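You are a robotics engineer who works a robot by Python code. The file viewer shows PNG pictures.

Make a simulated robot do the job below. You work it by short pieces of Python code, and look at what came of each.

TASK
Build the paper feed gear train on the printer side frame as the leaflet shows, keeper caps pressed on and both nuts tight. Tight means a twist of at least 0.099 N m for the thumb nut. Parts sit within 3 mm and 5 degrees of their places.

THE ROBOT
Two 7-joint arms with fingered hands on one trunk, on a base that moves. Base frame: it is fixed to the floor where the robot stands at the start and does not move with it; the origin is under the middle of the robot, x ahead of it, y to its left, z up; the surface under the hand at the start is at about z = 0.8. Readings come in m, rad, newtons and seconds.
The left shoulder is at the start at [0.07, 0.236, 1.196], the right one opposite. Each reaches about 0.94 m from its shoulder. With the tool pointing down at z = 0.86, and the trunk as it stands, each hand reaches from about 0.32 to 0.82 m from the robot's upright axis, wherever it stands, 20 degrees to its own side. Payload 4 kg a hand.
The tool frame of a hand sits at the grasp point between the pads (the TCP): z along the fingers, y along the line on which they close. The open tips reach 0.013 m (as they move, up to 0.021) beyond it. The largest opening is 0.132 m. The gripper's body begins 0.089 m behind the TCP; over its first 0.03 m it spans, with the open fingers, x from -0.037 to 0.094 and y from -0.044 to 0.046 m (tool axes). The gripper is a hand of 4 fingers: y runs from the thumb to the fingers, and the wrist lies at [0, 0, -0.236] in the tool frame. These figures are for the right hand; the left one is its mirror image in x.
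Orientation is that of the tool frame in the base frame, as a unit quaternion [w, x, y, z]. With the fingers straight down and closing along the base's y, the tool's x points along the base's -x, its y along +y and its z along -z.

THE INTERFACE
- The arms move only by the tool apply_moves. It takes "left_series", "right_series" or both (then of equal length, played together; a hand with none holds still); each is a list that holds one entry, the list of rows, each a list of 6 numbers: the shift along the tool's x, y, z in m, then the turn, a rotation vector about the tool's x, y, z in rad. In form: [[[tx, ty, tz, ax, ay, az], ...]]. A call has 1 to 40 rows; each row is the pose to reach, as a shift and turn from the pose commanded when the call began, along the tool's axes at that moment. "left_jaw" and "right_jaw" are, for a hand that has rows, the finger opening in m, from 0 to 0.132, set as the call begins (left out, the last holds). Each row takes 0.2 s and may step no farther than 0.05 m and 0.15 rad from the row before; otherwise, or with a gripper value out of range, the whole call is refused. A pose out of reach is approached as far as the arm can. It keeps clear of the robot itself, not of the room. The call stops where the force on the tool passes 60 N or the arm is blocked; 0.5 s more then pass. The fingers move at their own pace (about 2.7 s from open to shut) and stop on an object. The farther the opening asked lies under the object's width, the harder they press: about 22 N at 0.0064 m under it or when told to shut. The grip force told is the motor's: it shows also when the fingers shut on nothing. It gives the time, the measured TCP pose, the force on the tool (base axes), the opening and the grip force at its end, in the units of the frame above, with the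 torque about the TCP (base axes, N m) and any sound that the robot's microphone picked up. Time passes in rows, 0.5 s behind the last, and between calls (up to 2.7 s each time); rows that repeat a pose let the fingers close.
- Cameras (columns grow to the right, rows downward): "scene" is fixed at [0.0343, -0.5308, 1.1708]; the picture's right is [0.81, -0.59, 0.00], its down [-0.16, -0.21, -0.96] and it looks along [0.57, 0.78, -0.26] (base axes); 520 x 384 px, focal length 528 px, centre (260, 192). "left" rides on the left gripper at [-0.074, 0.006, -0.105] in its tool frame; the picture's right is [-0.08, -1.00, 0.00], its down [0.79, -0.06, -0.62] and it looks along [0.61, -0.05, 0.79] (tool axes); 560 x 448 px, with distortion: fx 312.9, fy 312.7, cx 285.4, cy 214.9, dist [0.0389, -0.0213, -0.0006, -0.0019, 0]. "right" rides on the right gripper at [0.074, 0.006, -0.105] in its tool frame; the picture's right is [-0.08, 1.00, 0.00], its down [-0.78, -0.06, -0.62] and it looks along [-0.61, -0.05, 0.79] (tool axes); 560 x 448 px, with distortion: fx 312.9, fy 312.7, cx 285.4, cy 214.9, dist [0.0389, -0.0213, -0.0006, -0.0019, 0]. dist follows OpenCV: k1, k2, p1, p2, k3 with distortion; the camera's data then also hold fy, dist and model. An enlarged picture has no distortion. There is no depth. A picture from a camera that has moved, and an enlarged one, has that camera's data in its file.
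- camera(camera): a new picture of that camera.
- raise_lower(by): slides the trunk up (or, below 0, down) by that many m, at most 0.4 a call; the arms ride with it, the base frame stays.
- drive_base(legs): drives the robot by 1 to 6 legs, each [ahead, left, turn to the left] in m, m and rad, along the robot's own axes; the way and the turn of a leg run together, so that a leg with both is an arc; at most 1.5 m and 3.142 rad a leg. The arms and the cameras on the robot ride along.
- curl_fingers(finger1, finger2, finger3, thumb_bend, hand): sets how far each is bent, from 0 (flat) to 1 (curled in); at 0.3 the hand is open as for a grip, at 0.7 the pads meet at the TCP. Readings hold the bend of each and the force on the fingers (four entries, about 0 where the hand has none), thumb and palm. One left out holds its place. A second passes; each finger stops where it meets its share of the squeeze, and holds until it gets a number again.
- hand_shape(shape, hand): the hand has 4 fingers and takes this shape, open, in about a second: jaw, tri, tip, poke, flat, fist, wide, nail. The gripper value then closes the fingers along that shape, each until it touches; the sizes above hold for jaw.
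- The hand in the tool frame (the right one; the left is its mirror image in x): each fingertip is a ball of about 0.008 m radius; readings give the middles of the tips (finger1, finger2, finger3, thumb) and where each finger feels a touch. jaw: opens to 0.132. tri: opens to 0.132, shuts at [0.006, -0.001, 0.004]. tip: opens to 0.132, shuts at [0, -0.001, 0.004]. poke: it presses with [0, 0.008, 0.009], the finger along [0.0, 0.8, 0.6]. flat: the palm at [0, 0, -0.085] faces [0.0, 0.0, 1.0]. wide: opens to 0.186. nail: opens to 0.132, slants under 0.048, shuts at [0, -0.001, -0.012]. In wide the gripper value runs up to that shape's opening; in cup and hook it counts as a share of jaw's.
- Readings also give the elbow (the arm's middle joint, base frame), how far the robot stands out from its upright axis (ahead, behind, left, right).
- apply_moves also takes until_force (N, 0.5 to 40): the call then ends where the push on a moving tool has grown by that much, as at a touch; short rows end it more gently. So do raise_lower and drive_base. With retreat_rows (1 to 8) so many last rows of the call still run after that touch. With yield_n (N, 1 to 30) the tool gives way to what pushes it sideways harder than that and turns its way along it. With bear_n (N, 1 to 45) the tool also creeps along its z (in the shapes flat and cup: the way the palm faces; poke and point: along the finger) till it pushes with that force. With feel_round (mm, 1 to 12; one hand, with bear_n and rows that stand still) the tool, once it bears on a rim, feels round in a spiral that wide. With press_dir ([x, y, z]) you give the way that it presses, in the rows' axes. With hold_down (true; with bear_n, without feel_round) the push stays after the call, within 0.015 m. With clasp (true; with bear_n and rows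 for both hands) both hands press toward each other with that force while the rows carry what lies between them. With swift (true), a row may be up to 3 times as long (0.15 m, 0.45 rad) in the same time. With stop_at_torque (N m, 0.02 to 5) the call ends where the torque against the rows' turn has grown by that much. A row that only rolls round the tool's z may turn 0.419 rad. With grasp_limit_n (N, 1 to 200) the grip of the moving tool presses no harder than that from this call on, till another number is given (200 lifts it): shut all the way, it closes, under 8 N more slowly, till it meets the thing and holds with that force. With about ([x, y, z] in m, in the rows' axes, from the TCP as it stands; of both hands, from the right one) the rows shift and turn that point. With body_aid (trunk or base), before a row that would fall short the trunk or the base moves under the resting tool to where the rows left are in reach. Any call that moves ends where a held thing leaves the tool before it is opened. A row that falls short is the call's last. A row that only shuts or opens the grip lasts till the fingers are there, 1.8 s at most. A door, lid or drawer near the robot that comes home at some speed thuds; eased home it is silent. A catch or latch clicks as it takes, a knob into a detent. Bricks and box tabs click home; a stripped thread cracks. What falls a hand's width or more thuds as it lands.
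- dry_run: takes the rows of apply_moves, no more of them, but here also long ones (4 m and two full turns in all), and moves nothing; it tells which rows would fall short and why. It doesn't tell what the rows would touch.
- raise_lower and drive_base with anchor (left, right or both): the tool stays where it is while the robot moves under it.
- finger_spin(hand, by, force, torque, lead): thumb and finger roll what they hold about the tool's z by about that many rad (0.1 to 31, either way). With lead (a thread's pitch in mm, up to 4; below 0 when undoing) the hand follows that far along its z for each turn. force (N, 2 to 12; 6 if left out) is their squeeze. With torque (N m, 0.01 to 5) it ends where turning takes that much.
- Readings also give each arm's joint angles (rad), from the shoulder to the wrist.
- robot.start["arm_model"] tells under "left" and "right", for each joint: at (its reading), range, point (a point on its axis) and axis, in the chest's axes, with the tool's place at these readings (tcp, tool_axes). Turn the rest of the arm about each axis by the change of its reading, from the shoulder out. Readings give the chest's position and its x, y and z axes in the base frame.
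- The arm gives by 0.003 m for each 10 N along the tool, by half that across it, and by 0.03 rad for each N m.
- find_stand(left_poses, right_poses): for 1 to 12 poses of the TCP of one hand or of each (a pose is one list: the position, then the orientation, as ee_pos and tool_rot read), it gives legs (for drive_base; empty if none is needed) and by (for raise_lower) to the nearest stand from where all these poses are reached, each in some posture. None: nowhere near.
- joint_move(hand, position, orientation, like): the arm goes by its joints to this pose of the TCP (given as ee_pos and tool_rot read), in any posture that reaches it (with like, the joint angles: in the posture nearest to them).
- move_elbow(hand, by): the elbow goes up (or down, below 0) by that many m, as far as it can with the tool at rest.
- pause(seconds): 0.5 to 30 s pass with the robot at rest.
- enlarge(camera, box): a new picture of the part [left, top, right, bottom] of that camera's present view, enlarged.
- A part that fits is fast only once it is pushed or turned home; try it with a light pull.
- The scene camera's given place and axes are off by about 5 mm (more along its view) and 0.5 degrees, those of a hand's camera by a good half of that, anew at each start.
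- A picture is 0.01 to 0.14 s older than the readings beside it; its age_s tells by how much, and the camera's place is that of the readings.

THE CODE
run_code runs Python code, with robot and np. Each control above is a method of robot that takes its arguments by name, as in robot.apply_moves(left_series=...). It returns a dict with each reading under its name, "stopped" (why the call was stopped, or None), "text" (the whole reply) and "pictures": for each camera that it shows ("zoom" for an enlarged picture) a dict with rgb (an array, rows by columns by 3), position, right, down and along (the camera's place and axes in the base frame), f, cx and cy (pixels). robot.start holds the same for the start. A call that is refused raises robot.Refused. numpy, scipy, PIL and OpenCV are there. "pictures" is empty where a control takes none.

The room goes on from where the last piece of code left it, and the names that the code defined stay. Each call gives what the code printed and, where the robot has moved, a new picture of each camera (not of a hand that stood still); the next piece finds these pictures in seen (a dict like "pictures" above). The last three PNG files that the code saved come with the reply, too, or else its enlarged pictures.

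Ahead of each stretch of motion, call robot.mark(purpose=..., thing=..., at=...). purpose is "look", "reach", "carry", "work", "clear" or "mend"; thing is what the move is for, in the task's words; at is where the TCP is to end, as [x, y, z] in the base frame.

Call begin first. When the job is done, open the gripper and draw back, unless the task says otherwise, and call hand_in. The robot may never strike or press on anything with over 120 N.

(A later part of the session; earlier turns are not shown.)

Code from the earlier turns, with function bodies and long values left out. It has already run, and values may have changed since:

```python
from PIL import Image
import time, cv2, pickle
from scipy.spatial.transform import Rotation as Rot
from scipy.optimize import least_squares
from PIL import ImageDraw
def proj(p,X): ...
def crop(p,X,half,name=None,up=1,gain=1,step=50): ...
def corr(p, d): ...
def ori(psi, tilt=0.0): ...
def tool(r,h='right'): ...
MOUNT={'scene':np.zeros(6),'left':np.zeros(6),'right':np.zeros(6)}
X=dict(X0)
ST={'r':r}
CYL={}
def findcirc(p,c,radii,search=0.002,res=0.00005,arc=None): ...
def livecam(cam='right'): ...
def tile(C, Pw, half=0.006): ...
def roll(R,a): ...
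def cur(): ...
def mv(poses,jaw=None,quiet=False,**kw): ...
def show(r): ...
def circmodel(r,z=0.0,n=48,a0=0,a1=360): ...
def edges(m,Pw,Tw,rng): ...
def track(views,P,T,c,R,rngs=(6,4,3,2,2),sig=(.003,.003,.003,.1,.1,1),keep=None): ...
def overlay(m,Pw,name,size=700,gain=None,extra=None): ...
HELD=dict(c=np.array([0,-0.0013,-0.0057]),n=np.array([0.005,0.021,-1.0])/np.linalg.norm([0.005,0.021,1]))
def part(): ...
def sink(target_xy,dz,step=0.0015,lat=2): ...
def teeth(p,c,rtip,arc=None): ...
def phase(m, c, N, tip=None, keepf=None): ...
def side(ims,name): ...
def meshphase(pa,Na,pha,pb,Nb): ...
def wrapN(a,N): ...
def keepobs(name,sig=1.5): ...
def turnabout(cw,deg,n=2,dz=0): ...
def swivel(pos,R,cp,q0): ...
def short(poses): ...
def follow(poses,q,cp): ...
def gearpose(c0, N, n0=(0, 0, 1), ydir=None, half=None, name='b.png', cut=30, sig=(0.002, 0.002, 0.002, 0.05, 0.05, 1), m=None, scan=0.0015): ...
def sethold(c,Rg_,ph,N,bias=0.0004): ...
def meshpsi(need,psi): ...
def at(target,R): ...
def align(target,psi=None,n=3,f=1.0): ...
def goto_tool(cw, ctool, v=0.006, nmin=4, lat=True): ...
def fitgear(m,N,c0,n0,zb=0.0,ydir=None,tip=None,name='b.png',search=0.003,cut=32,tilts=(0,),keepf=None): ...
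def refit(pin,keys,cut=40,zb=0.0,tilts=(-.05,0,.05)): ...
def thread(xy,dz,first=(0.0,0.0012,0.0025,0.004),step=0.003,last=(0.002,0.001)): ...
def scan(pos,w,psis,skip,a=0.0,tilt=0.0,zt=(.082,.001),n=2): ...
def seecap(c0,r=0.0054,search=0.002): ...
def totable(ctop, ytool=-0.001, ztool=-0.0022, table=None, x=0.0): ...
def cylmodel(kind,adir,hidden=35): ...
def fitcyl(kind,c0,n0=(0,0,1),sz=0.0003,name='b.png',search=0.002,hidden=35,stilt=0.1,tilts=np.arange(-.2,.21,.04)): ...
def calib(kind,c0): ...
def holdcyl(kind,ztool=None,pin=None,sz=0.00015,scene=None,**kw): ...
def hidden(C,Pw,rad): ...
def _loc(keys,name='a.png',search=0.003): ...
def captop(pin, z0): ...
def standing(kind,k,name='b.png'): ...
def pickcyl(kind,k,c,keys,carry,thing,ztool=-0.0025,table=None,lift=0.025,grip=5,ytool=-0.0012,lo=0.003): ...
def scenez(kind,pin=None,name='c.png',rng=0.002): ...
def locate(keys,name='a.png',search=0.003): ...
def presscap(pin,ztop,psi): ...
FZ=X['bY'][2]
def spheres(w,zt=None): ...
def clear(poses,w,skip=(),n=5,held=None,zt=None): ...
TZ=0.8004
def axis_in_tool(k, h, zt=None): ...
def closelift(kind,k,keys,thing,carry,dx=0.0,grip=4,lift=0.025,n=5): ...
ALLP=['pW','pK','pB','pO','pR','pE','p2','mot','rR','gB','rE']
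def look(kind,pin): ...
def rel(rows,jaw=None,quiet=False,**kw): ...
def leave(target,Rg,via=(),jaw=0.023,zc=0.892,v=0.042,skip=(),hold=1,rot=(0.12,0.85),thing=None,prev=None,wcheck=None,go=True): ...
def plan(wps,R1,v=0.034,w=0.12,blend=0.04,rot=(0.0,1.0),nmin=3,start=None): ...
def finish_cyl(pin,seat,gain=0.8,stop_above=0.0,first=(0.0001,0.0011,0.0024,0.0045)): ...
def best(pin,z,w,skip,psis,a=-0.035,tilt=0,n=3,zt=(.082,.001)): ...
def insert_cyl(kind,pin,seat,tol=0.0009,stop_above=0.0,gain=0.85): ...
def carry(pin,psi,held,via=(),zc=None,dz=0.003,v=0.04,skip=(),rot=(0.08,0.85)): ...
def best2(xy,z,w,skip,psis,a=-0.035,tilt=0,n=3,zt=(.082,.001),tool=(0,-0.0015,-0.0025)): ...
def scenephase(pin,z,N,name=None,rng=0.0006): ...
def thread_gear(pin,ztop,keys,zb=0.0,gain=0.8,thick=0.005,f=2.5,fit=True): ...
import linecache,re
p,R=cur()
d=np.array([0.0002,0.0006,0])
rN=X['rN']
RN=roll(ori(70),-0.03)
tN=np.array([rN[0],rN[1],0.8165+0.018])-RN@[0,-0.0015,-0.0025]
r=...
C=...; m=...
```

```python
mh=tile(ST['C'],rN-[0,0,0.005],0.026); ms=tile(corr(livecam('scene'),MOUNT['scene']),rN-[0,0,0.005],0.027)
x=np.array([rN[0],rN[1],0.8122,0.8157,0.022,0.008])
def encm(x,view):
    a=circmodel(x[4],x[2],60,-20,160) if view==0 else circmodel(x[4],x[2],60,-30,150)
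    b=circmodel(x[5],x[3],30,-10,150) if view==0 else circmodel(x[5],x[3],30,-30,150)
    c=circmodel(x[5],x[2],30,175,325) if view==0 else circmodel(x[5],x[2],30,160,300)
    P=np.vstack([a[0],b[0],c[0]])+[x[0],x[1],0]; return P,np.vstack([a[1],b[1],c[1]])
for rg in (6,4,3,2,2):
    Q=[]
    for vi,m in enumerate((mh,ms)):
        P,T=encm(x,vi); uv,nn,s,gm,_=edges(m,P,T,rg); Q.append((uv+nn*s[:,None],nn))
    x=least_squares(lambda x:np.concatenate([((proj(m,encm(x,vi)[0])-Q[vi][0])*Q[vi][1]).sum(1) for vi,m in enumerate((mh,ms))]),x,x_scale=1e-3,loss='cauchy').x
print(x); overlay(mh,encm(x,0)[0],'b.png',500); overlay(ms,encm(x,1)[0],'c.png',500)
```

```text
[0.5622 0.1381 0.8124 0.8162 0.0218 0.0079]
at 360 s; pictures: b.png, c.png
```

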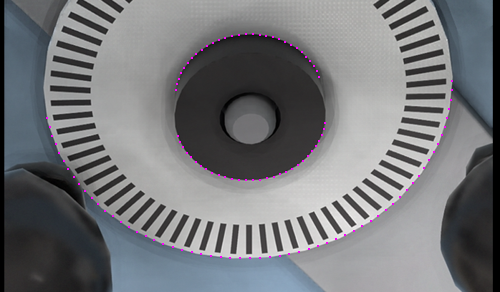

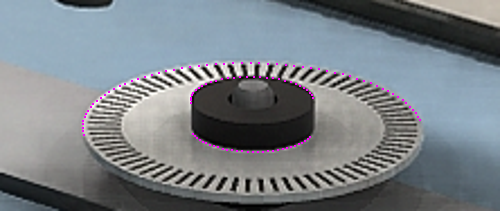

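```python
cN=np.array([x[0],x[1],x[2]]); HN=0.0037
def encmodel(adir):
    parts=[circmodel(0.02185,0,50,adir+180-50,adir+180+50),circmodel(0.02185,-0.0014,50,adir-65,adir+65),circmodel(0.00795,HN,16,adir+180-40,adir+180+40),circmodel(0.00795,0,20,adir-50,adir+50),circmodel(0.0032,HN,30)]
    return np.vstack([p[0] for p in parts]),np.vstack([p[1] for p in parts])
def fitenc(c0,n0,name='b.png',search=0.002,tilts=(-.08,-.04,0,.04,.08)):
    m=tile(ST['C'],c0,0.029); v=m['position']-c0; adir=np.degrees(np.arctan2(v[1],v[0])); P,T=encmodel(adir); best=None
    cb,q=findcirc(m,c0+n0*HN,0.0032,search); rd=(cb-m['position'])/np.linalg.norm(cb-m['position'])
    for tx in tilts:
        for ty in tilts:
            nn=n0+[tx,ty,0]; nn/=np.linalg.norm(nn); R=Rot.align_vectors([nn],[[0,0,1]])[0].as_matrix()
            for s in (-.002,-.001,0,.001,.002):
                c=cb+rd*s-nn*HN; sc=np.sqrt(edges(m,c+P@R.T,T@R.T,2)[3]).mean()
                if best is None or sc>best[0]: best=(sc,c,R)
    c,R,e=track([m],P,T,best[1],best[2],rngs=(6,4,3,2,2),sig=(.003,.003,.003,.1,.1,1e-4))
    overlay(m,c+P@R.T,name,560); return c,R,e
pl=goto_tool(cN,[0,-0.0013,-0.0008],v=0.006); p1_,R1_=pl[-1]
r=mv(pl+[(p1_-[0,0,z],R1_) for z in (0.0008,0.0016,0.0024,0.003)],until_force=2.0)
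locate(['rN','eK','rE','r1','eB']); pt,Rt=cur()
c,Rn_,e=fitenc(cN,np.array([0,0,1.])); dN=Rt.T@(c-pt); print('disc top in tool',dN,'normal',Rn_[:,2],c)
C=corr(livecam('scene'),MOUNT['scene']); m1=tile(C,cN,0.035); crop(m1,cN,(170,80),'c.png',2.6,1.2,0)
```

```text
t=362.4 | pos [0.5608 0.1398 0.8106] psi 69.6 z [-0.03   0.011] | F [1.2, -0.3, 0.1] T [0.03, 0.01, 0.02] | open 0.0289 grip 0.1 ff [0.0, 0.0, 0.1, 0.1, 0.1]
located [0.5606 0.1393 0.8106] z [-0.0313  0.0139] psi 69.67 ['rN', 'eK', 'r1'] shift [0.8 0.3 0.1] max res 0.07
   located minus aim (mm): [-0.3  0.7  1.9] turn (mrad) [ 0.3  0.8 -0.1]
disc top in tool [ 0.0004 -0.0018 -0.0017] normal [ 0.0001 -0.      1.    ] [0.5622 0.1382 0.8122]
at 362 s; pictures: scene, right, a.png, b.png, c.png
```

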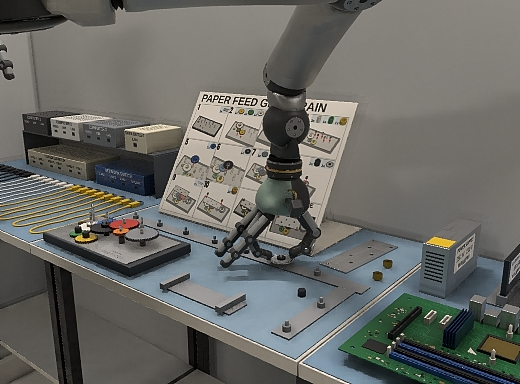

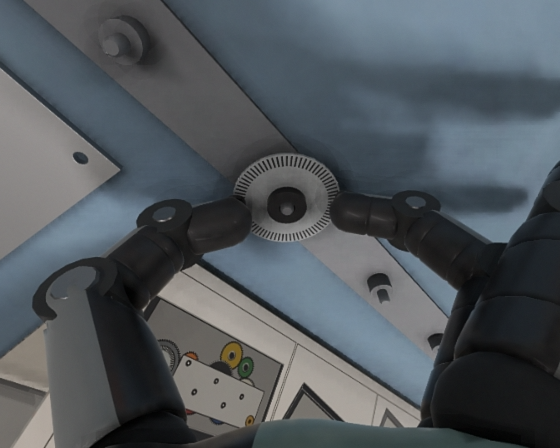

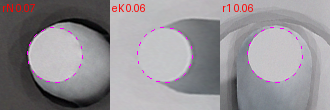

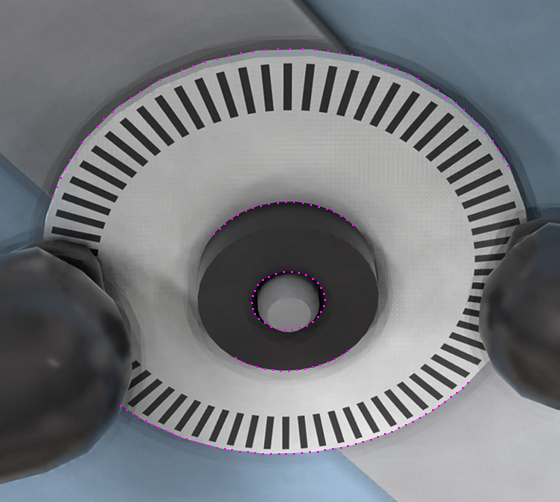

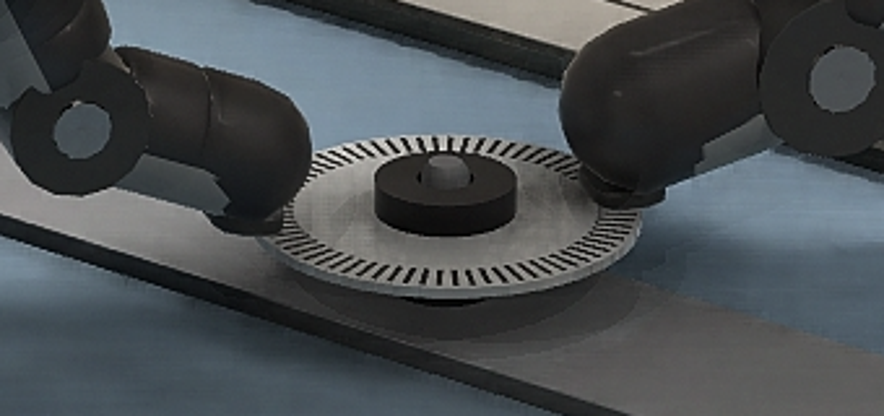

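```python
def refitenc(pin,keys):
    pt,Rt=locate(keys); c,Rn_,e=fitenc(part(),Rt@HELD['n']); d=ST['C']['position']-c
    HELD.update(c=Rt.T@(c-pt),n=Rt.T@Rn_[:,2]); print('held',HELD['c'],'n',HELD['n'],'normal',Rn_[:2,2],'res %.2f'%e,'' if pin is None else (part()-X[pin])*1000)
HELD.update(c=dN+[0,-0.0007,-0.0005],n=Rt.T@[0,0,1.])
d=Rt@np.array([0.0003,0,0.0009])
r=mv([(pt+d*0.3,Rt)]+[(pt+d,Rt)]*3,jaw=0.0,grasp_limit_n=5)
if 0.003<r['right_opening']<0.017:
    robot.mark(purpose='carry',thing='encoder disc',at=[float(X['pE'][0]),float(X['pE'][1]),0.848])
    p,R=pt+d,Rt; ST['est']=(p,R)
    r=mv([(p+[0,0,z*0.028],R) for z in (0.07,0.22,0.45,0.7,0.9,1)])
    CYL.pop('enc',None)
    refitenc(None,['eK','rE','r1','eB'])
C=corr(livecam('scene'),MOUNT['scene']); m1=tile(C,part(),0.035); crop(m1,part(),(170,80),'c.png',2.6,1.2,0)
```

```text
t=364.1 | pos [0.5608 0.1386 0.8104] psi 69.6 z [-0.029  0.014] | F [0.8, -0.1, 2.6] T [0.02, -0.03, -0.02] | open 0.0091 grip 5.6 ff [0.0, 5.4, 0.0, 0.0, 5.3]
    ['right_mean force: [-0.18, -0.45, 3.05]', 'right_touch: [-, [-0.0001, 0.0057, -0.005], -, [-0.0008, -0.0112, -0.0047]]']
t=365.8 | pos [0.5607 0.1392 0.8376] psi 69.6 z [-0.029  0.014] | F [0.6, 0.9, 0.2] T [0.03, 0.02, -0.01] | open 0.0086 grip 5.3 ff [0.0, 4.8, 0.0, 0.0, 4.5]
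    ['right_touch: [-, [-0.0002, 0.006, -0.0038], -, [-0.002, -0.0104, -0.0037]]']
located [0.5607 0.1396 0.8373] z [-0.0304  0.0148] psi 69.68 ['eK', 'r1'] shift [ 0.6 -0.   0.1] max res 0.02
   located minus aim (mm): [ 0.2  0.7 -0.4] turn (mrad) [ 0.9 -0.9  0.1]
held [-0.0002 -0.0023 -0.0019] n [ 0.0107  0.0243 -0.9996] normal [ 0.004  -0.0164] res 0.46
at 366 s; pictures: scene, right, a.png, b.png, c.png
```

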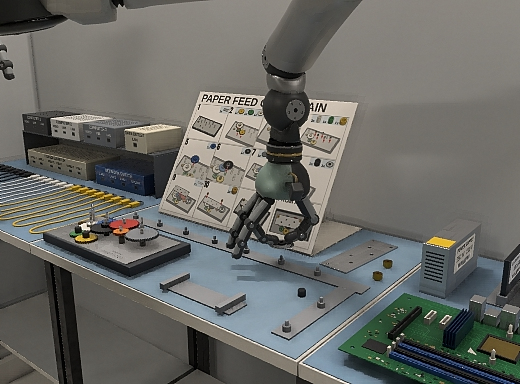

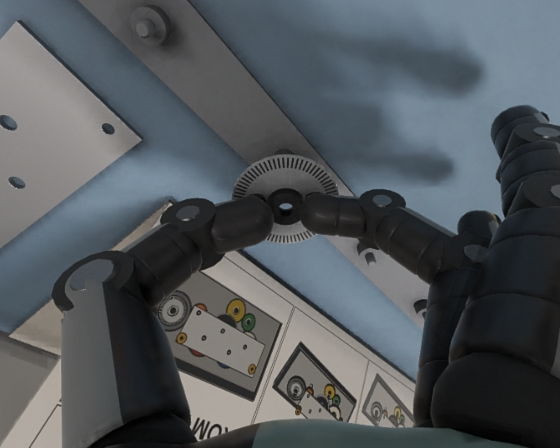

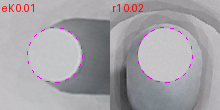

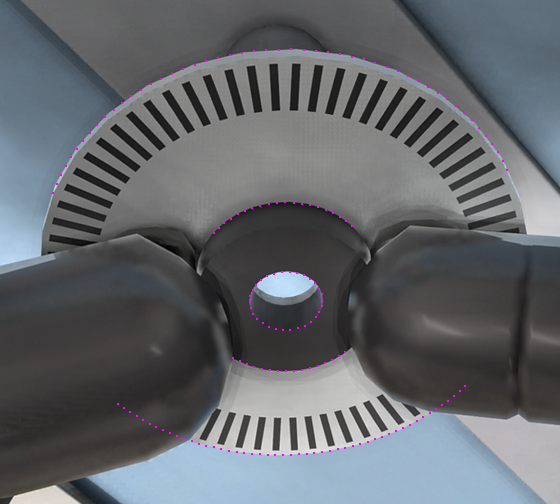

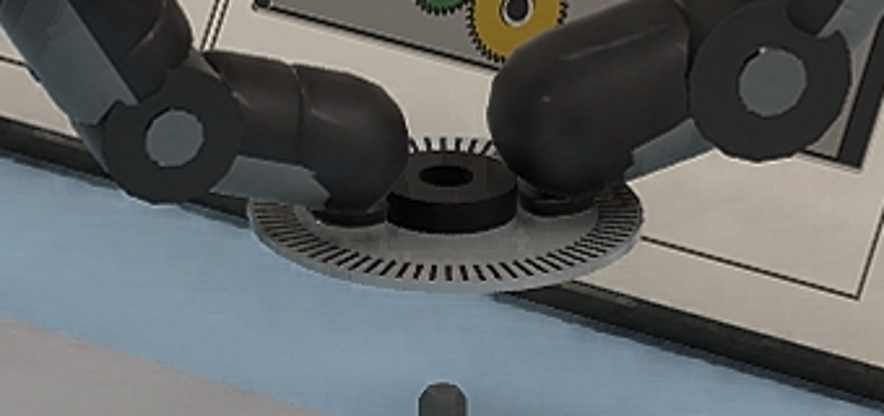

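```python
way=carry('pE',72,(0.022,0.0),zc=0.878,dz=0.0055,v=0.034,rot=(0.05,0.88))
KE=['pW','pK','pB','pO','pR','p1','p2','eB','rR','rE']
if way:
    r=mv(way); refitenc('pE',KE)
    C=corr(livecam('scene'),MOUNT['scene']); m1=tile(C,part(),0.04); crop(m1,part(),(200,100),'c.png',2.2,1.2,0)
```

```text
13 grey 12.7(held@12), orange 15.0(held@12), pinO 17.7(held@12), spE 20.1(thumb@12), stud2 21.5(held@12) every row is in reach
t=368.9 | pos [0.3799 0.3121 0.859 ] psi 72.2 z [-0.022 -0.006] | F [-0.2, 0.2, -0.2] T [-0.03, 0.0, -0.02] | open 0.0085 grip 4.8 ff [0.1, 4.5, 0.0, 0.0, 4.3]
    ['right_touch: [-, [-0.0001, 0.0059, -0.0039], -, [-0.0017, -0.0096, -0.0049]]']
located [0.3798 0.3111 0.8592] z [-0.0231 -0.0061] psi 72.17 ['pK', 'pB', 'pR', 'p2', 'rR', 'rE'] shift [-0.3 -0.3 -0.5] max res 0.07
   located minus aim (mm): [ 0.2 -0.8 -1.6] turn (mrad) [-3.4 -3.3  3.2]
held [-0.0003 -0.0023 -0.002 ] n [ 0.0224  0.0165 -0.9996] normal [ 0.0005 -0.0101] res 0.49 [ 0.2947 -0.7549  4.0096]
at 369 s; pictures: scene, right, a.png, b.png, c.png
```

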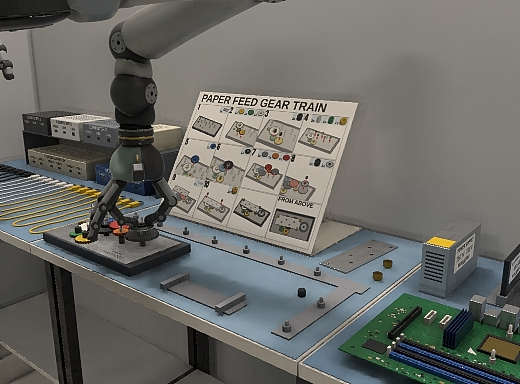

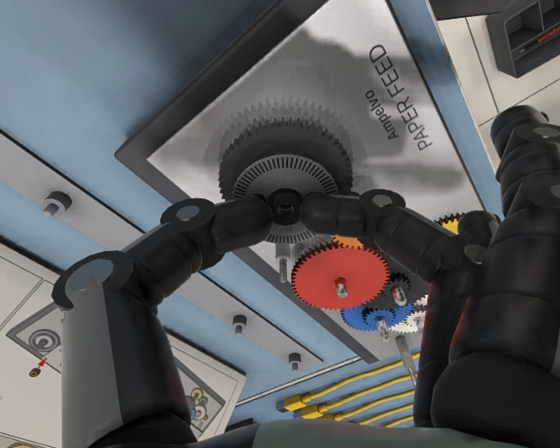

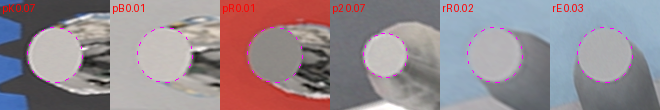

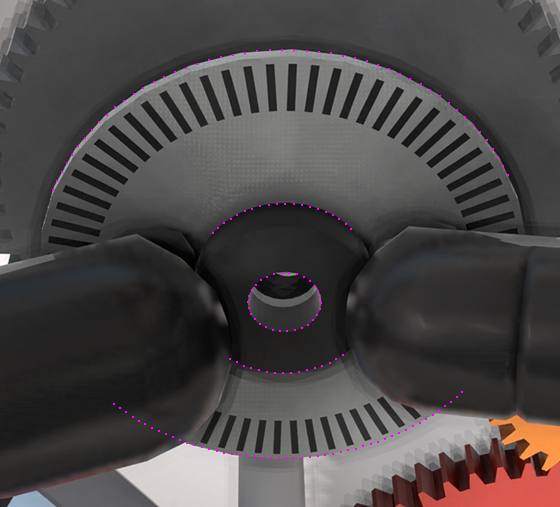

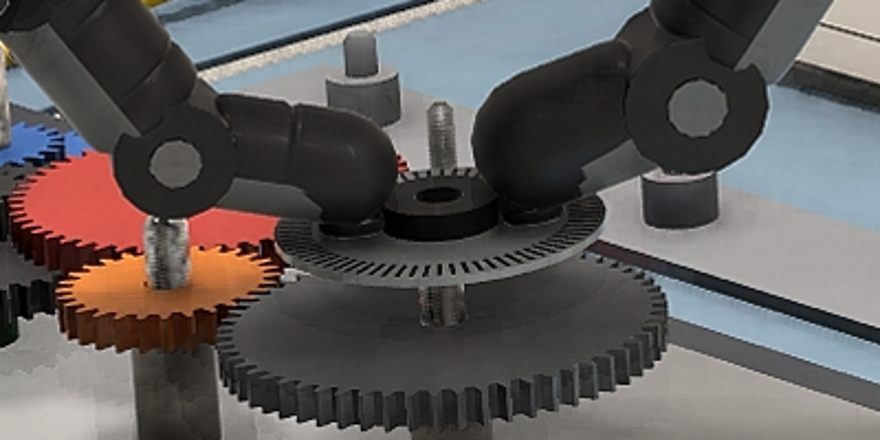

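```python
thread_gear('pE',FZ+0.0245,KE,gain=0.8,thick=0.0014,f=2.8,fit=False); print((part()-X['pE'])*1000)
print('pick cap'); best2(X['c3'],TZ,0.023,['c3'],list(range(0,140,10)),zt=(.09,-.002),a=-0.035,n=3)
```

```text
t=370.9 | pos [0.3787 0.3124 0.8481] psi 72.2 z [-0.022 -0.006] | F [0.1, -1.6, 1.3] T [-0.01, -0.01, -0.03] | open 0.0083 grip 4.7 ff [0.0, 4.7, 0.0, 0.0, 4.5]
    ['right_touch: [-, [0.0003, 0.0052, -0.0037], -, [-0.0004, -0.0102, -0.0033]]']
located [0.3794 0.3125 0.8485] z [-0.0236 -0.006 ] psi 72.02 ['pK', 'pB', 'pR', 'p2', 'rR', 'rE'] shift [-0.   0.9 -0.3] max res 0.11
   located minus aim (mm): [-0.1  0.8  1.4] turn (mrad) [ 0.1  0.6 -2.6]
wheel top above frame 25.9
[-0.0569  0.6294 -6.7224]
pick cap
  0: pegr2 -11.6(thumb@0), strip2 -2.3(thumb@0), strip1 3.6(spare@0)
  10: pegr2 -6.3(thumb@0), strip2 -2.5(thumb@0), strip1 18.5(spare@0)
  20: strip2 -2.5(thumb@0), pegr2 0.4(thumb@0), bar2 28.2(spare@0)
  30: strip2 -2.2(thumb@0), pegr2 7.3(thumb@0), bar2 13.9(spare@0)
  40: strip2 -1.3(thumb@0), bar2 0.0(spare@0), strip3 7.3(spare@0)
  50: bar2 -12.4(spare@0), strip3 -2.3(spare@0), strip2 -0.5(thumb@0)
  60: strip3 -8.2(spare@0), bar2 -7.1(spare@0), strip2 1.0(thumb@0)
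  70: bar2 0.2(spare@0), strip3 2.9(spare@0), strip2 3.2(thumb@0)
  80: bar2 -11.4(spare@0), strip3 -3.5(spare@0), strip2 6.8(thumb@0)
  90: strip3 -8.2(spare@0), bar2 -0.6(spare@0), strip1 10.2(thumb@0)
  100: strip2 4.8(spare@0), strip3 6.4(spare@0), strip1 9.4(thumb@0)
  110: strip2 -8.2(spare@0), pegrG -2.9(spare@0), strip1 9.5(thumb@0)
  120: strip2 -8.2(spare@0), pegrG -4.8(spare@0), strip1 10.5(thumb@0)
  130: strip2 -6.6(spare@0), pegrG 7.7(spare@0), strip1 12.5(thumb@0)
at 371 s; pictures: scene, right, a.png, c.png
```

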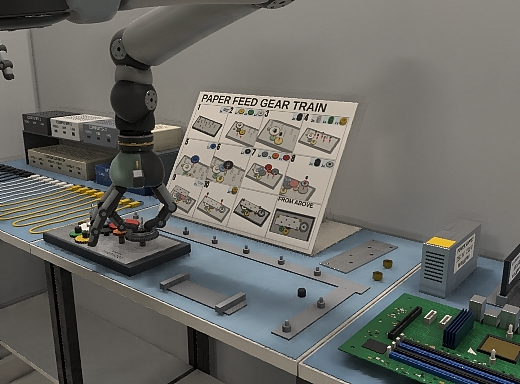

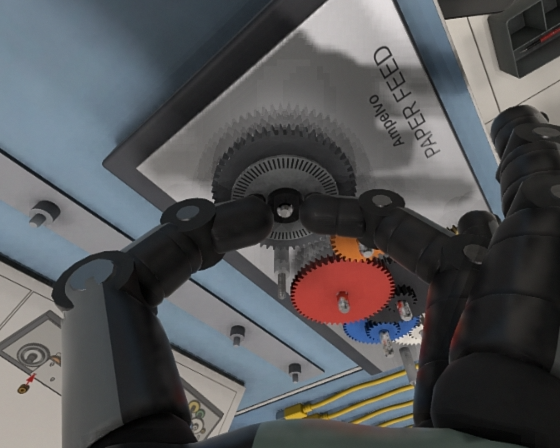

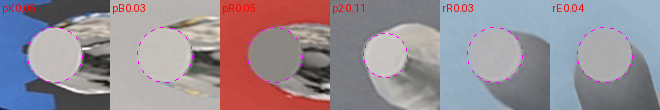

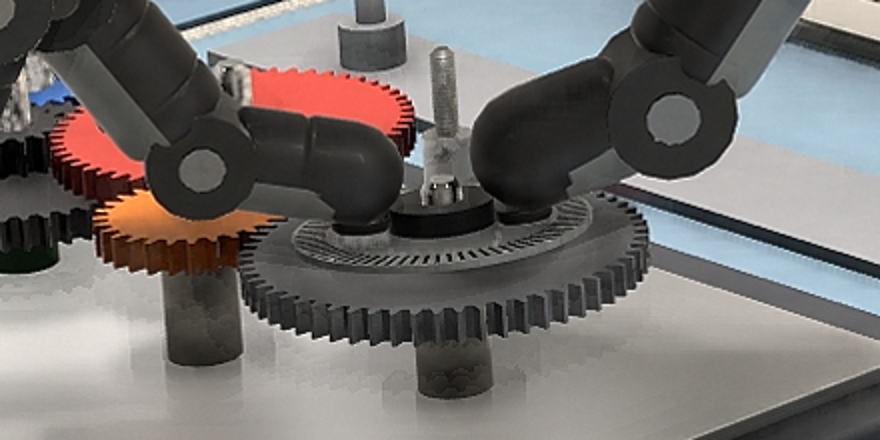

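```python
best2(X['c3'],TZ,0.023,['c3'],(95,97,99,101,103),zt=(.09,-.002),a=-0.035,n=3)
CYL['enc']=[X['pE'][0],X['pE'][1],0.022,FZ+0.0245]; CYL['encS']=[X['pE'][0],X['pE'][1],0.008,FZ+0.028]
c3=X['c3']; RC=roll(ori(99),-0.035); tC=np.array([c3[0],c3[1],TZ+0.028])
r=leave(tC,RC,via=[(0.46,0.18)],jaw=0.023,zc=0.878,skip=['spE','pinE','enc','encS','grey'],thing='keeper cap',prev='encoder disc',rot=(0.2,0.9),hold=1,v=0.04)
if r:
    X['eG']=np.array([*CYL['pegrG'][:2],0.8182]) if 'rG' not in X else X['rG']
    locate(['r1','r2','rN','eK','rG'] if 'rG' in X else ['r1','r2','rN','eK']); cC=standing('cap','c3')
    C=corr(livecam('scene'),MOUNT['scene']); c_=np.array([*X['pE'][:2],0.848]); m1=tile(C,c_,0.04); crop(m1,c_,(200,100),'c.png',2.2,1.2,0)
```

```text
95: strip3 -1.3(spare@0), bar2 7.7(spare@0), strip1 9.7(thumb@0)
  97: strip3 1.7(spare@0), strip2 9.0(spare@0), strip1 9.5(thumb@0)
  99: strip3 4.8(spare@0), strip2 6.4(spare@0), strip1 9.4(thumb@0)
  101: strip2 3.1(spare@0), strip3 7.9(spare@0), strip1 9.4(thumb@0)
  103: strip2 -0.1(spare@0), pegrG 7.6(spare@0), strip1 9.3(thumb@0)
15 orange 8.4(finger@0), pinO 14.1(finger@0), spO 19.0(finger@0), c3 20.9(finger@14), yellow 21.3(spare@0) every row is in reach
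t=375.1 | pos [0.5149 0.0268 0.8277] psi 99.0 z [-0.035 -0.001] | F [-0.4, 0.2, -0.5] T [0.01, -0.03, -0.01] | open 0.0231 grip 0.1 ff [0.0, 0.1, 0.1, 0.0, 0.0]
located [0.5144 0.0274 0.8275] z [-0.0351 -0.0029] psi 99.09 ['r2', 'rN', 'eK'] shift [0.5 0.4 0.3] max res 0.03
   located minus aim (mm): [-0.7 -0.2 -0.9] turn (mrad) [2.6 0.5 1.4]
c3 at [0.5157 0.0277 0.8116] moved [ 0.6  0.1 -0.4] res 0.35
at 375 s; pictures: scene, right, a.png, b.png, c.png
```

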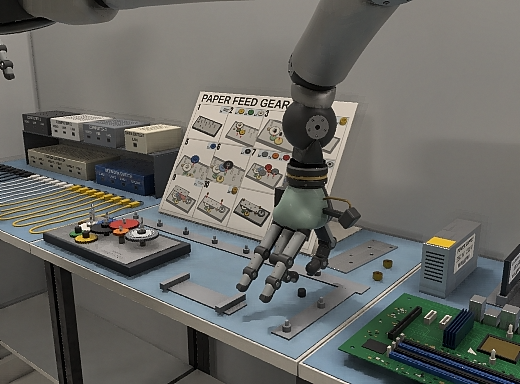

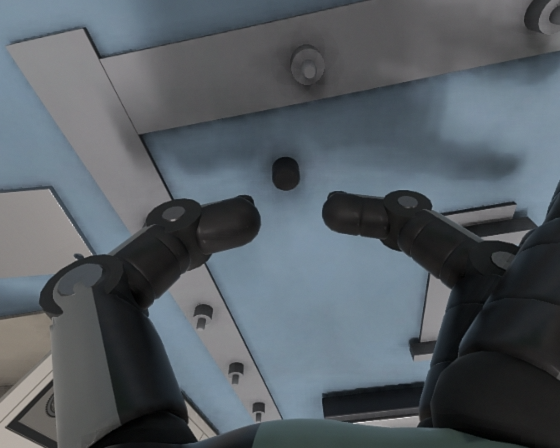

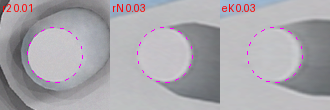

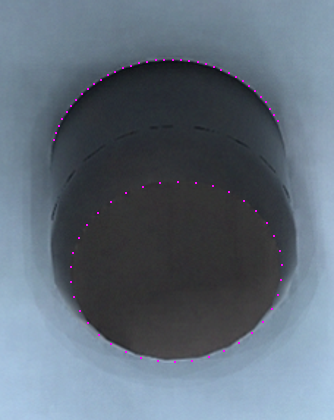

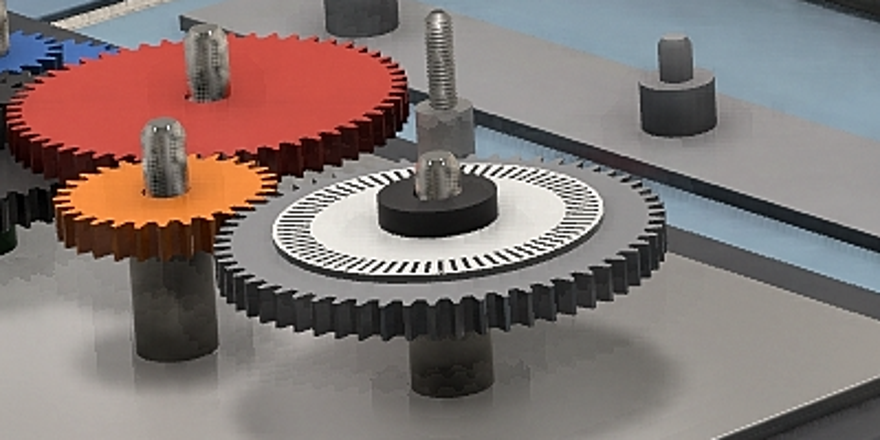

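```python
ok=pickcyl('cap','c3',cC,['r1','r2','rN','eK'],[*X['pE'][:2],0.852],'keeper cap',lift=0.028); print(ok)
src=[(k,''.join(v[2])) for k,v in linecache.cache.items() if k.startswith('code') and len(v)==4 and 'presscap(' in ''.join(v[2])]
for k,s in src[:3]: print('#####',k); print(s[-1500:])
```

```text
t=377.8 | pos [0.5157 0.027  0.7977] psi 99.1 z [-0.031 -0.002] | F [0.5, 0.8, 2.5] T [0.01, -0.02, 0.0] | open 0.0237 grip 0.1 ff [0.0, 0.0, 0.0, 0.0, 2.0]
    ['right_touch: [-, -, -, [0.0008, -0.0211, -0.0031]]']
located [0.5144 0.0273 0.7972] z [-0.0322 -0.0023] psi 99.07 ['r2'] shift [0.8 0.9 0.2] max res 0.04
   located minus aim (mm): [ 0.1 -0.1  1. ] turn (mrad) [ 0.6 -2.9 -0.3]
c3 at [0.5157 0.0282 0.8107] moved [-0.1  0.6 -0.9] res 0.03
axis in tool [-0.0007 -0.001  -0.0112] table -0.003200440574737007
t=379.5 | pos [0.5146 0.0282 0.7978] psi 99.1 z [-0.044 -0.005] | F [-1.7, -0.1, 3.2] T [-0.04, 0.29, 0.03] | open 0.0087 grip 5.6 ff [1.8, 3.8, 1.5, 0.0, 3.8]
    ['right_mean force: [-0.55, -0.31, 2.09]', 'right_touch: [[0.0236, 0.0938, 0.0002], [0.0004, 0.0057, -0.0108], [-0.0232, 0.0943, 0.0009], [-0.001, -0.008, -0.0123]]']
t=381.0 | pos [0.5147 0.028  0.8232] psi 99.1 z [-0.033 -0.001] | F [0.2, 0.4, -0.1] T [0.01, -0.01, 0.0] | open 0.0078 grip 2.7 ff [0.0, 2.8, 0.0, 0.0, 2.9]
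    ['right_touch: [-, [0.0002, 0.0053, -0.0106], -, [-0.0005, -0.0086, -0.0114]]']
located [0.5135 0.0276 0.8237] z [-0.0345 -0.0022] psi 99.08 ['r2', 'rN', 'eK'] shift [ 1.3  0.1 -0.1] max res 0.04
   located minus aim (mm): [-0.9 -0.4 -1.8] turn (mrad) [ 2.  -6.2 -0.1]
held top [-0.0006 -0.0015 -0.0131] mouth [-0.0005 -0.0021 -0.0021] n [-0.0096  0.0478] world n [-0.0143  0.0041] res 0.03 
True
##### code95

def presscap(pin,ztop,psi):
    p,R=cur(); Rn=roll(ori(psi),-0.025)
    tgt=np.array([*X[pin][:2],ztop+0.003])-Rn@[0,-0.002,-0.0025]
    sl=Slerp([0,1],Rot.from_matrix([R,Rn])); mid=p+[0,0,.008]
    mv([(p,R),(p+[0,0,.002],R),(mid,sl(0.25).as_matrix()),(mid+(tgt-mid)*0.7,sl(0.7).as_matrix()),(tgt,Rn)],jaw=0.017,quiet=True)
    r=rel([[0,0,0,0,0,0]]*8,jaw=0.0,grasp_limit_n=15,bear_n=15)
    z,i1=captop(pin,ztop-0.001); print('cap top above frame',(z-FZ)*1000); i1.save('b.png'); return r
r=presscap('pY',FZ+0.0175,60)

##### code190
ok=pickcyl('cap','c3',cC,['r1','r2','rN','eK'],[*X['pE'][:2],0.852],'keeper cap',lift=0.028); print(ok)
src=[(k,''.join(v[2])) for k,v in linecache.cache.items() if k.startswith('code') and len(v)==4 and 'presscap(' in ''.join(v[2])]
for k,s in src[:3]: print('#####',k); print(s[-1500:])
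at 381 s; pictures: scene, right, a.png, b.png, c.png
```

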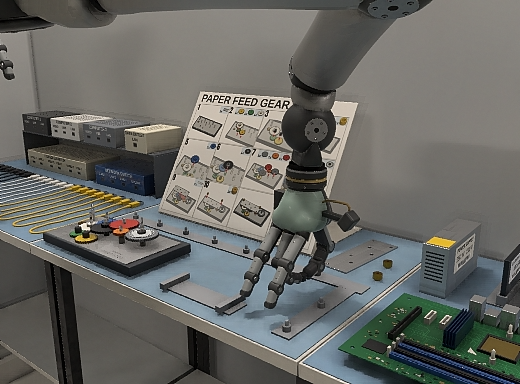

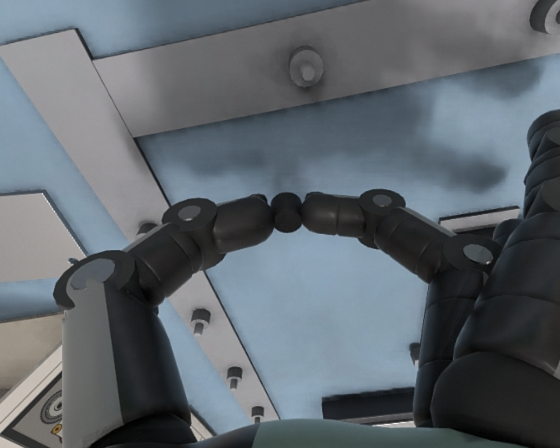

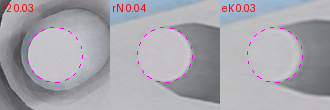

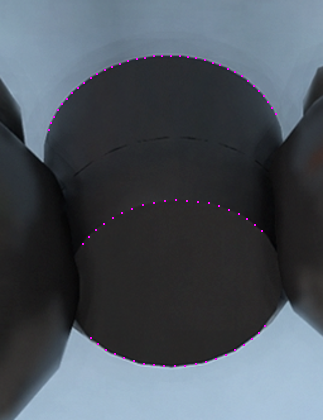

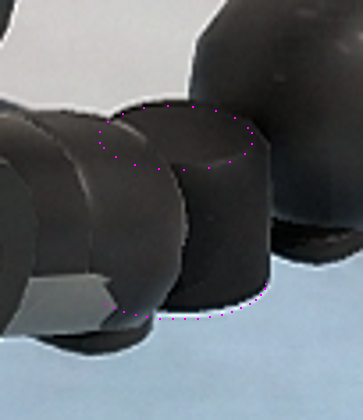

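```python
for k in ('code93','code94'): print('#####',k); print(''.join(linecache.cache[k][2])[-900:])
ALLP[:]=KE
way=carry('pE',75,(0.0065,-0.002),via=[(0.46,0.18)],zc=0.878,dz=0.003,v=0.038)
if way:
    r=mv(way); look('cap','pE')
```

```text
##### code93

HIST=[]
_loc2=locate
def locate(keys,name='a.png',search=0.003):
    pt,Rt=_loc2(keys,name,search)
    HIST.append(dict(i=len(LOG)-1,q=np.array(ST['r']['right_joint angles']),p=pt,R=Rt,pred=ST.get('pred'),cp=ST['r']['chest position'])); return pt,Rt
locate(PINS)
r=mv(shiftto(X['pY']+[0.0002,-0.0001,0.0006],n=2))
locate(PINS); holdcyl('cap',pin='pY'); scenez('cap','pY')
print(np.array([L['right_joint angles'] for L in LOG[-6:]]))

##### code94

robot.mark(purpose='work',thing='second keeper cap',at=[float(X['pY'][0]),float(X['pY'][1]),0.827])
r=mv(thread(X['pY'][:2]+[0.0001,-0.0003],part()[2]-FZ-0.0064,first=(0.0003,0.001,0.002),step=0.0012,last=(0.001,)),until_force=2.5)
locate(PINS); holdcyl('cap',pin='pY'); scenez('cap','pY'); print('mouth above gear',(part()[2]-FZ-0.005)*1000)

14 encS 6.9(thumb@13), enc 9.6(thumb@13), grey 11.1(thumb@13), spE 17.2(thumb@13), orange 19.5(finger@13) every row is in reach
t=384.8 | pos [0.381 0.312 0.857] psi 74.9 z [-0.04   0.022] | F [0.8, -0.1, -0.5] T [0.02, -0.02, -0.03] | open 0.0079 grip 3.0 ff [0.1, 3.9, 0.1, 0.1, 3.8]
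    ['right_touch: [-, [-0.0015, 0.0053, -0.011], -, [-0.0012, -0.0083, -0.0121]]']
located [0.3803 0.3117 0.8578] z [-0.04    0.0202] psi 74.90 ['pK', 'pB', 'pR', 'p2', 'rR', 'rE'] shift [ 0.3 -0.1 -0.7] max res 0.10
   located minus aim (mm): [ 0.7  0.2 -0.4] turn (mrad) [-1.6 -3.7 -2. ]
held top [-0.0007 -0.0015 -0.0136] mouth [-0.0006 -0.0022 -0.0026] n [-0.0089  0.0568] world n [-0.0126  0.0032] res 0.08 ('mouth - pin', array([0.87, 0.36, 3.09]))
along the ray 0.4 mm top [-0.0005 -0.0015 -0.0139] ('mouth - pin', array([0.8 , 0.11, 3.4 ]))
at 385 s; pictures: scene, right, a.png, b.png, c.png
```

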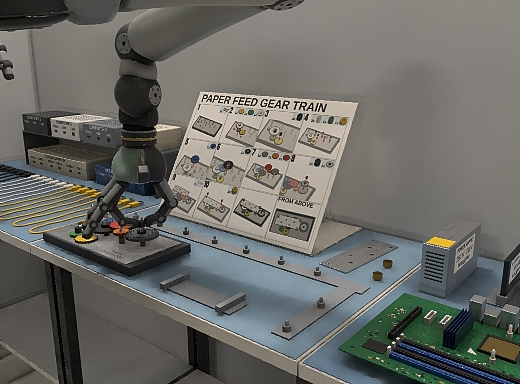

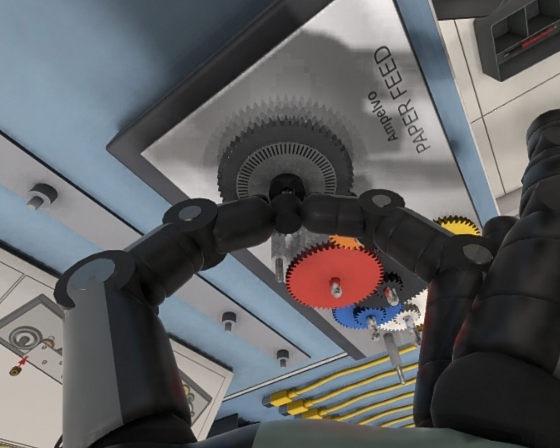

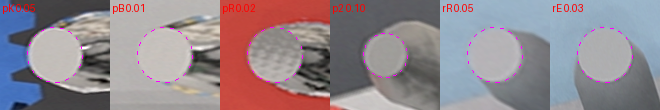

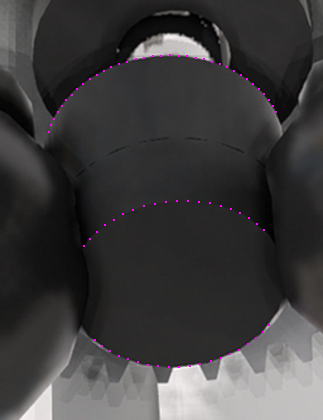

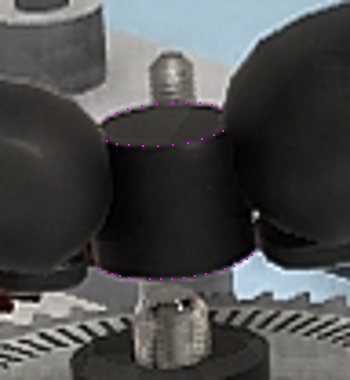

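```python
robot.mark(purpose='work',thing='third keeper cap',at=[float(X['pE'][0]),float(X['pE'][1]),0.85])
e=(part()-X['pE'])[:2]
r=mv(thread(X['pE'][:2]+e*0.2,part()[2]-FZ-0.0292,first=(0.001,0.0024,0.0035,0.0045),step=0.0012,last=(0.001,)),until_force=2.8)
look('cap','pE'); print('mouth above hub',(part()[2]-FZ-0.028)*1000)
```

```text
t=386.7 | pos [0.3813 0.3124 0.8516] psi 74.8 z [-0.039  0.021] | F [-0.9, -0.4, 0.7] T [0.01, 0.0, -0.02] | open 0.0083 grip 3.4 ff [0.0, 4.1, 0.1, 0.0, 2.7]
    ['right_touch: [-, [-0.0002, 0.0051, -0.0106], -, [-0.0011, -0.0077, -0.0128]]']
located [0.3806 0.3121 0.8516] z [-0.0395  0.0197] psi 74.87 ['pK', 'pB', 'pR', 'p2', 'rR', 'rE'] shift [ 0.2  0.3 -0.2] max res 0.10
   located minus aim (mm): [0.9 0.4 0.6] turn (mrad) [-0.4 -0.4 -0.6]
held top [-0.0004 -0.0013 -0.0139] mouth [-0.0001 -0.0014 -0.0029] n [-0.03    0.0146] world n [0.0332 0.013 ] res 0.02 ('mouth - pin', array([ 0.32,  0.31, -2.83]))
along the ray 0.4 mm top [-0.0001 -0.0013 -0.0142] ('mouth - pin', array([ 0.25,  0.06, -2.52]))
mouth above hub 2.0722841050211627
at 387 s; pictures: scene, right, a.png, b.png, c.png
```

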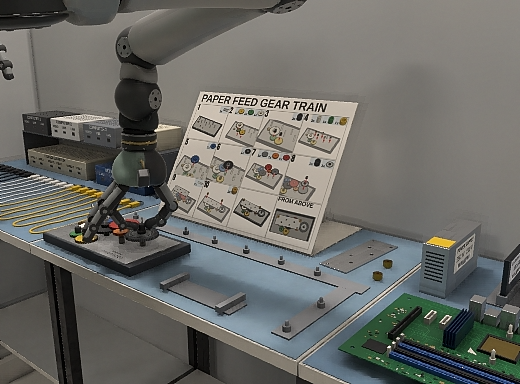

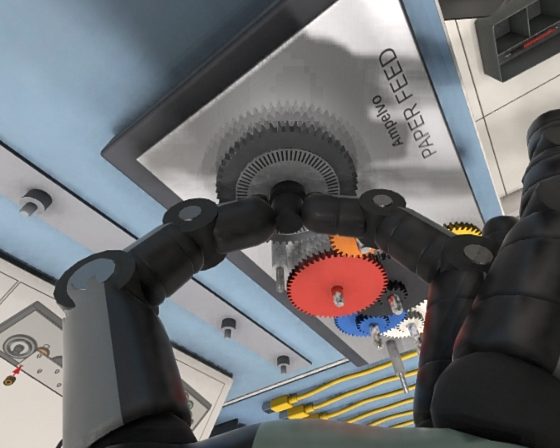

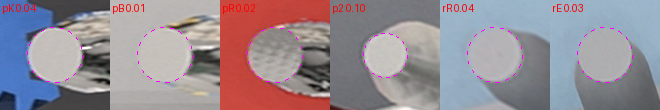

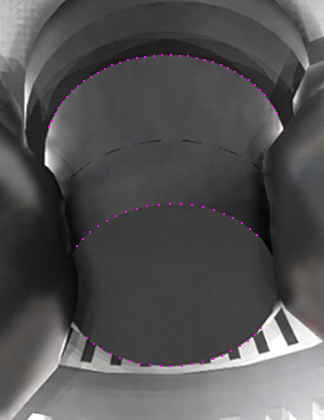

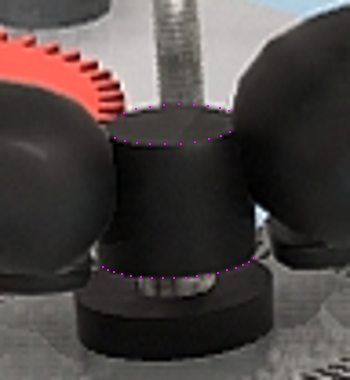

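```python
r=presscap('pE',FZ+0.0408,75)
print(r['text'][-400:])
```

```text
t=391.8 | pos [0.3803 0.3113 0.8578] psi 74.9 z [-0.025  0.013] | F [3.2, -3.1, 15.1] T [-0.01, -0.02, 0.0] | open 0.0001 grip 14.9 ff [0.0, 0.1, 0.0, 0.0, 0.0]
    ['right_mean force: [2.46, -1.4, 11.5]', 'heard: snap']
cap top above frame 37.79999999999995
1.213, -0.049, 0.749]
right_elbow: [0.4926, 0.0623, 1.2677]
right joints allow a turn about the tool's z of: [2.269, -3.84]
trunk travel left (down, up): [-0.722, 0.218]
robot x, y, heading: [-0.0282, 0.1959, 0.494]
stands out: [0.574, 0.288, 0.508, 0.441]
chest position: [-0.0256, 0.1988, 1.2419]
chest axes: [[0.8785, 0.4777, -0.0025], [-0.4777, 0.8785, -0.0004], [0.002, 0.0015, 1.0]]
heard: snap
at 392 s; pictures: scene, right, b.png
```

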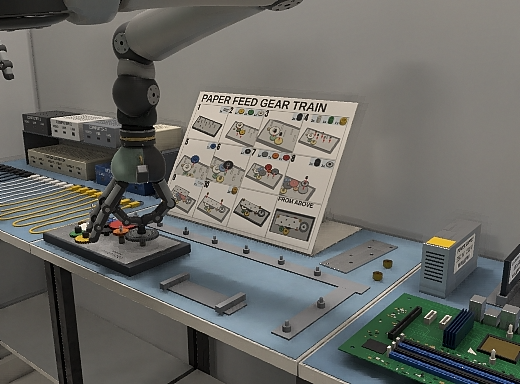

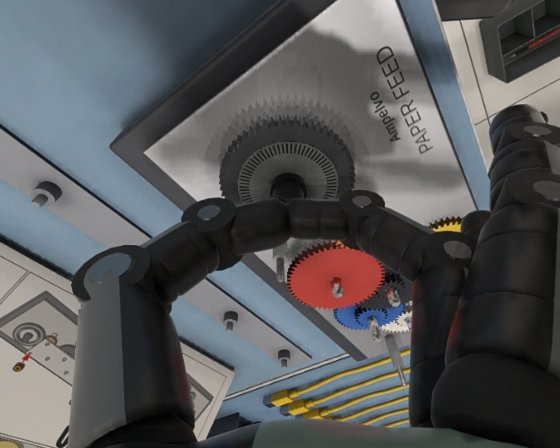

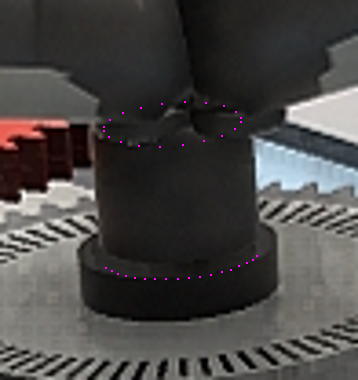

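```python
CYL['capE']=[X['pE'][0],X['pE'][1],0.0065,FZ+0.039]
p,R=tool(ST['r']); p=p-[0,0,0.004]; ST['est']=(p,R)
mid=np.array([0.402,0.268,0.888])
way=[(p+[0,0,0.007],R)]+plan([np.r_[p[:2],0.882],mid],roll(ori(77),-0.025),v=0.03,w=0.1,blend=0.02,start=(p+[0,0,0.007],R))
robot.mark(purpose='clear',thing='third keeper cap',at=list(map(float,mid)))
r=mv(way,jaw=0.054,grasp_limit_n=200)
print(r['right_fingertips'],r['right_bend'])
z,i1=captop('pE',FZ+0.039); print('cap top above frame',(z-FZ)*1000); i1.save('b.png')
locate(['pE','p2','pR','pO','rE','eB','eK'])
pt,Rt=cur(); C=corr(livecam('scene'),MOUNT['scene']); mS=tile(C,pt+Rt@[0,0,-0.012],0.07); crop(mS,pt+Rt@[0,0,-0.012],(330,130),'c.png',1.6,1.6,0)
```

```text
t=393.3 | pos [0.401  0.2692 0.8872] psi 77.2 z [-0.027  0.002] | F [-0.5, 0.1, 0.5] T [-0.01, -0.01, 0.0] | open 0.0534 grip 0.0 ff [0.1, 0.0, 0.0, 0.0, 0.1]
[[0.0233, 0.0996, -0.0102], [0.0, 0.034, -0.0067], [-0.0232, 0.1023, -0.0135], [-0.0001, -0.0359, -0.0078]] [0.03, 0.56, 0.0, 0.42]
cap top above frame 39.20000000000001
located [0.4013 0.2685 0.8876] z [-0.0283  0.0016] psi 77.16 ['p2', 'pR', 'pO', 'eB', 'eK'] shift [ 0.4 -0.1  0. ] max res 0.07
   located minus aim (mm): [-0.7  0.5 -0.4] turn (mrad) [-4.   4.   2.9]
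at 393 s; pictures: scene, right, b.png, a.png, c.png
```

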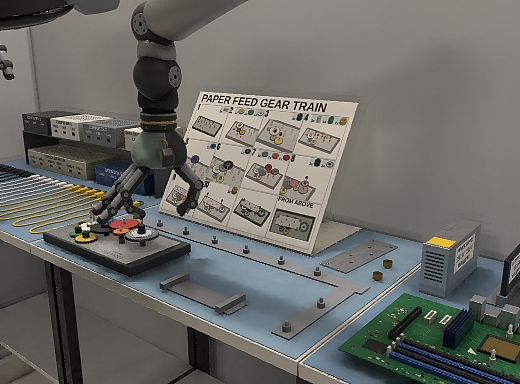

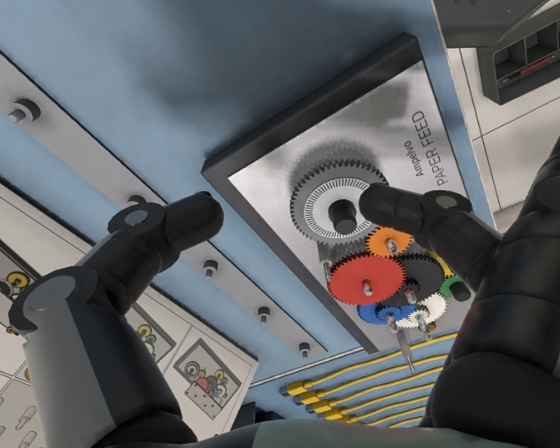

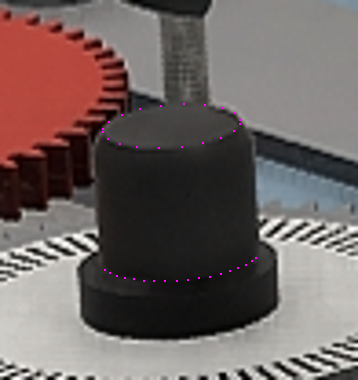

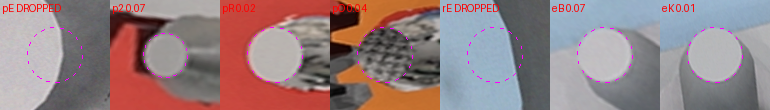

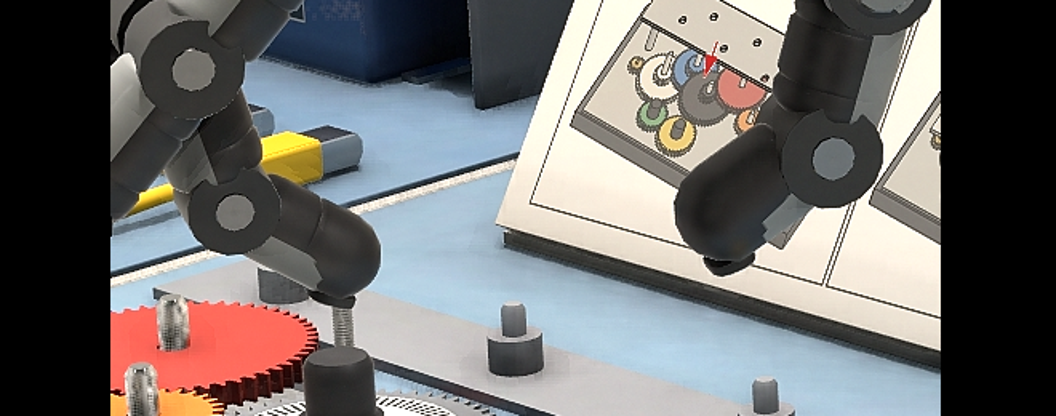

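```python
def sideview(m,pt,Rt,yc,zc,half=0.016,x=0.0,res=0.00007,gain=2.2):
    n=int(2*half/res); g=(np.arange(n)+0.5-n/2)*res; Zg,Yg=np.meshgrid(zc+g,yc-g,indexing='ij')
    P=pt+np.stack([0*Yg+x,Yg,Zg],-1)@Rt.T; uv=proj(m,P).astype(np.float32)-0.5
    im=Image.fromarray(np.clip(cv2.remap(np.ascontiguousarray(m['rgb']),uv[...,0],uv[...,1],cv2.INTER_CUBIC)*gain,0,255).astype(np.uint8)); d=ImageDraw.Draw(im)
    for k in range(-200,200,2):
        u=(yc-k/1000)/res+n/2; v=(k/1000-zc)/res+n/2
        if 0<u<n: d.line([(u,0),(u,n if k%10==0 else 6)],fill=(255,255,0) if k%10 else (255,120,0)); d.text((u+2,6),str(k),fill=(255,0,0)) if k%4==0 else None
        if 0<v<n: d.line([(0,v),(n if k%10==0 else 6,v)],fill=(255,255,0) if k%10 else (255,120,0)); d.text((8,v-5),str(k),fill=(255,0,0)) if k%4==0 else None
    return im
ims=[]
for yc in (0.036,-0.038):
    m=tile(C,pt+Rt@[0,yc,-0.004],0.02); ims.append(sideview(m,pt,Rt,yc,-0.006))
W=Image.new('RGB',(ims[0].width*2+10,ims[0].height)); W.paste(ims[0],(0,0)); W.paste(ims[1],(ims[0].width+10,0)); W.save('c.png')
print('view direction in tool',Rt.T@(pt-C['position'])/np.linalg.norm(pt-C['position']))
mh=tile(ST['C'],pt+Rt@[0,0.033,-0.003],0.014); a1=crop(mh,pt+Rt@[0,0.033,-0.003],(200,170),None,1.1,2.5,0)
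mh2=tile(ST['C'],pt+Rt@[0,-0.035,-0.003],0.014); a2=crop(mh2,pt+Rt@[0,-0.035,-0.003],(200,170),None,1.1,2.5,0)
W=Image.new('RGB',(a1.width*2+10,a1.height)); W.paste(a2,(0,0)); W.paste(a1,(a1.width+10,0)); W.save('b.png')
```

```text
view direction in tool [-0.9329 -0.2053  0.2959]
at 393 s; pictures: c.png, b.png
```

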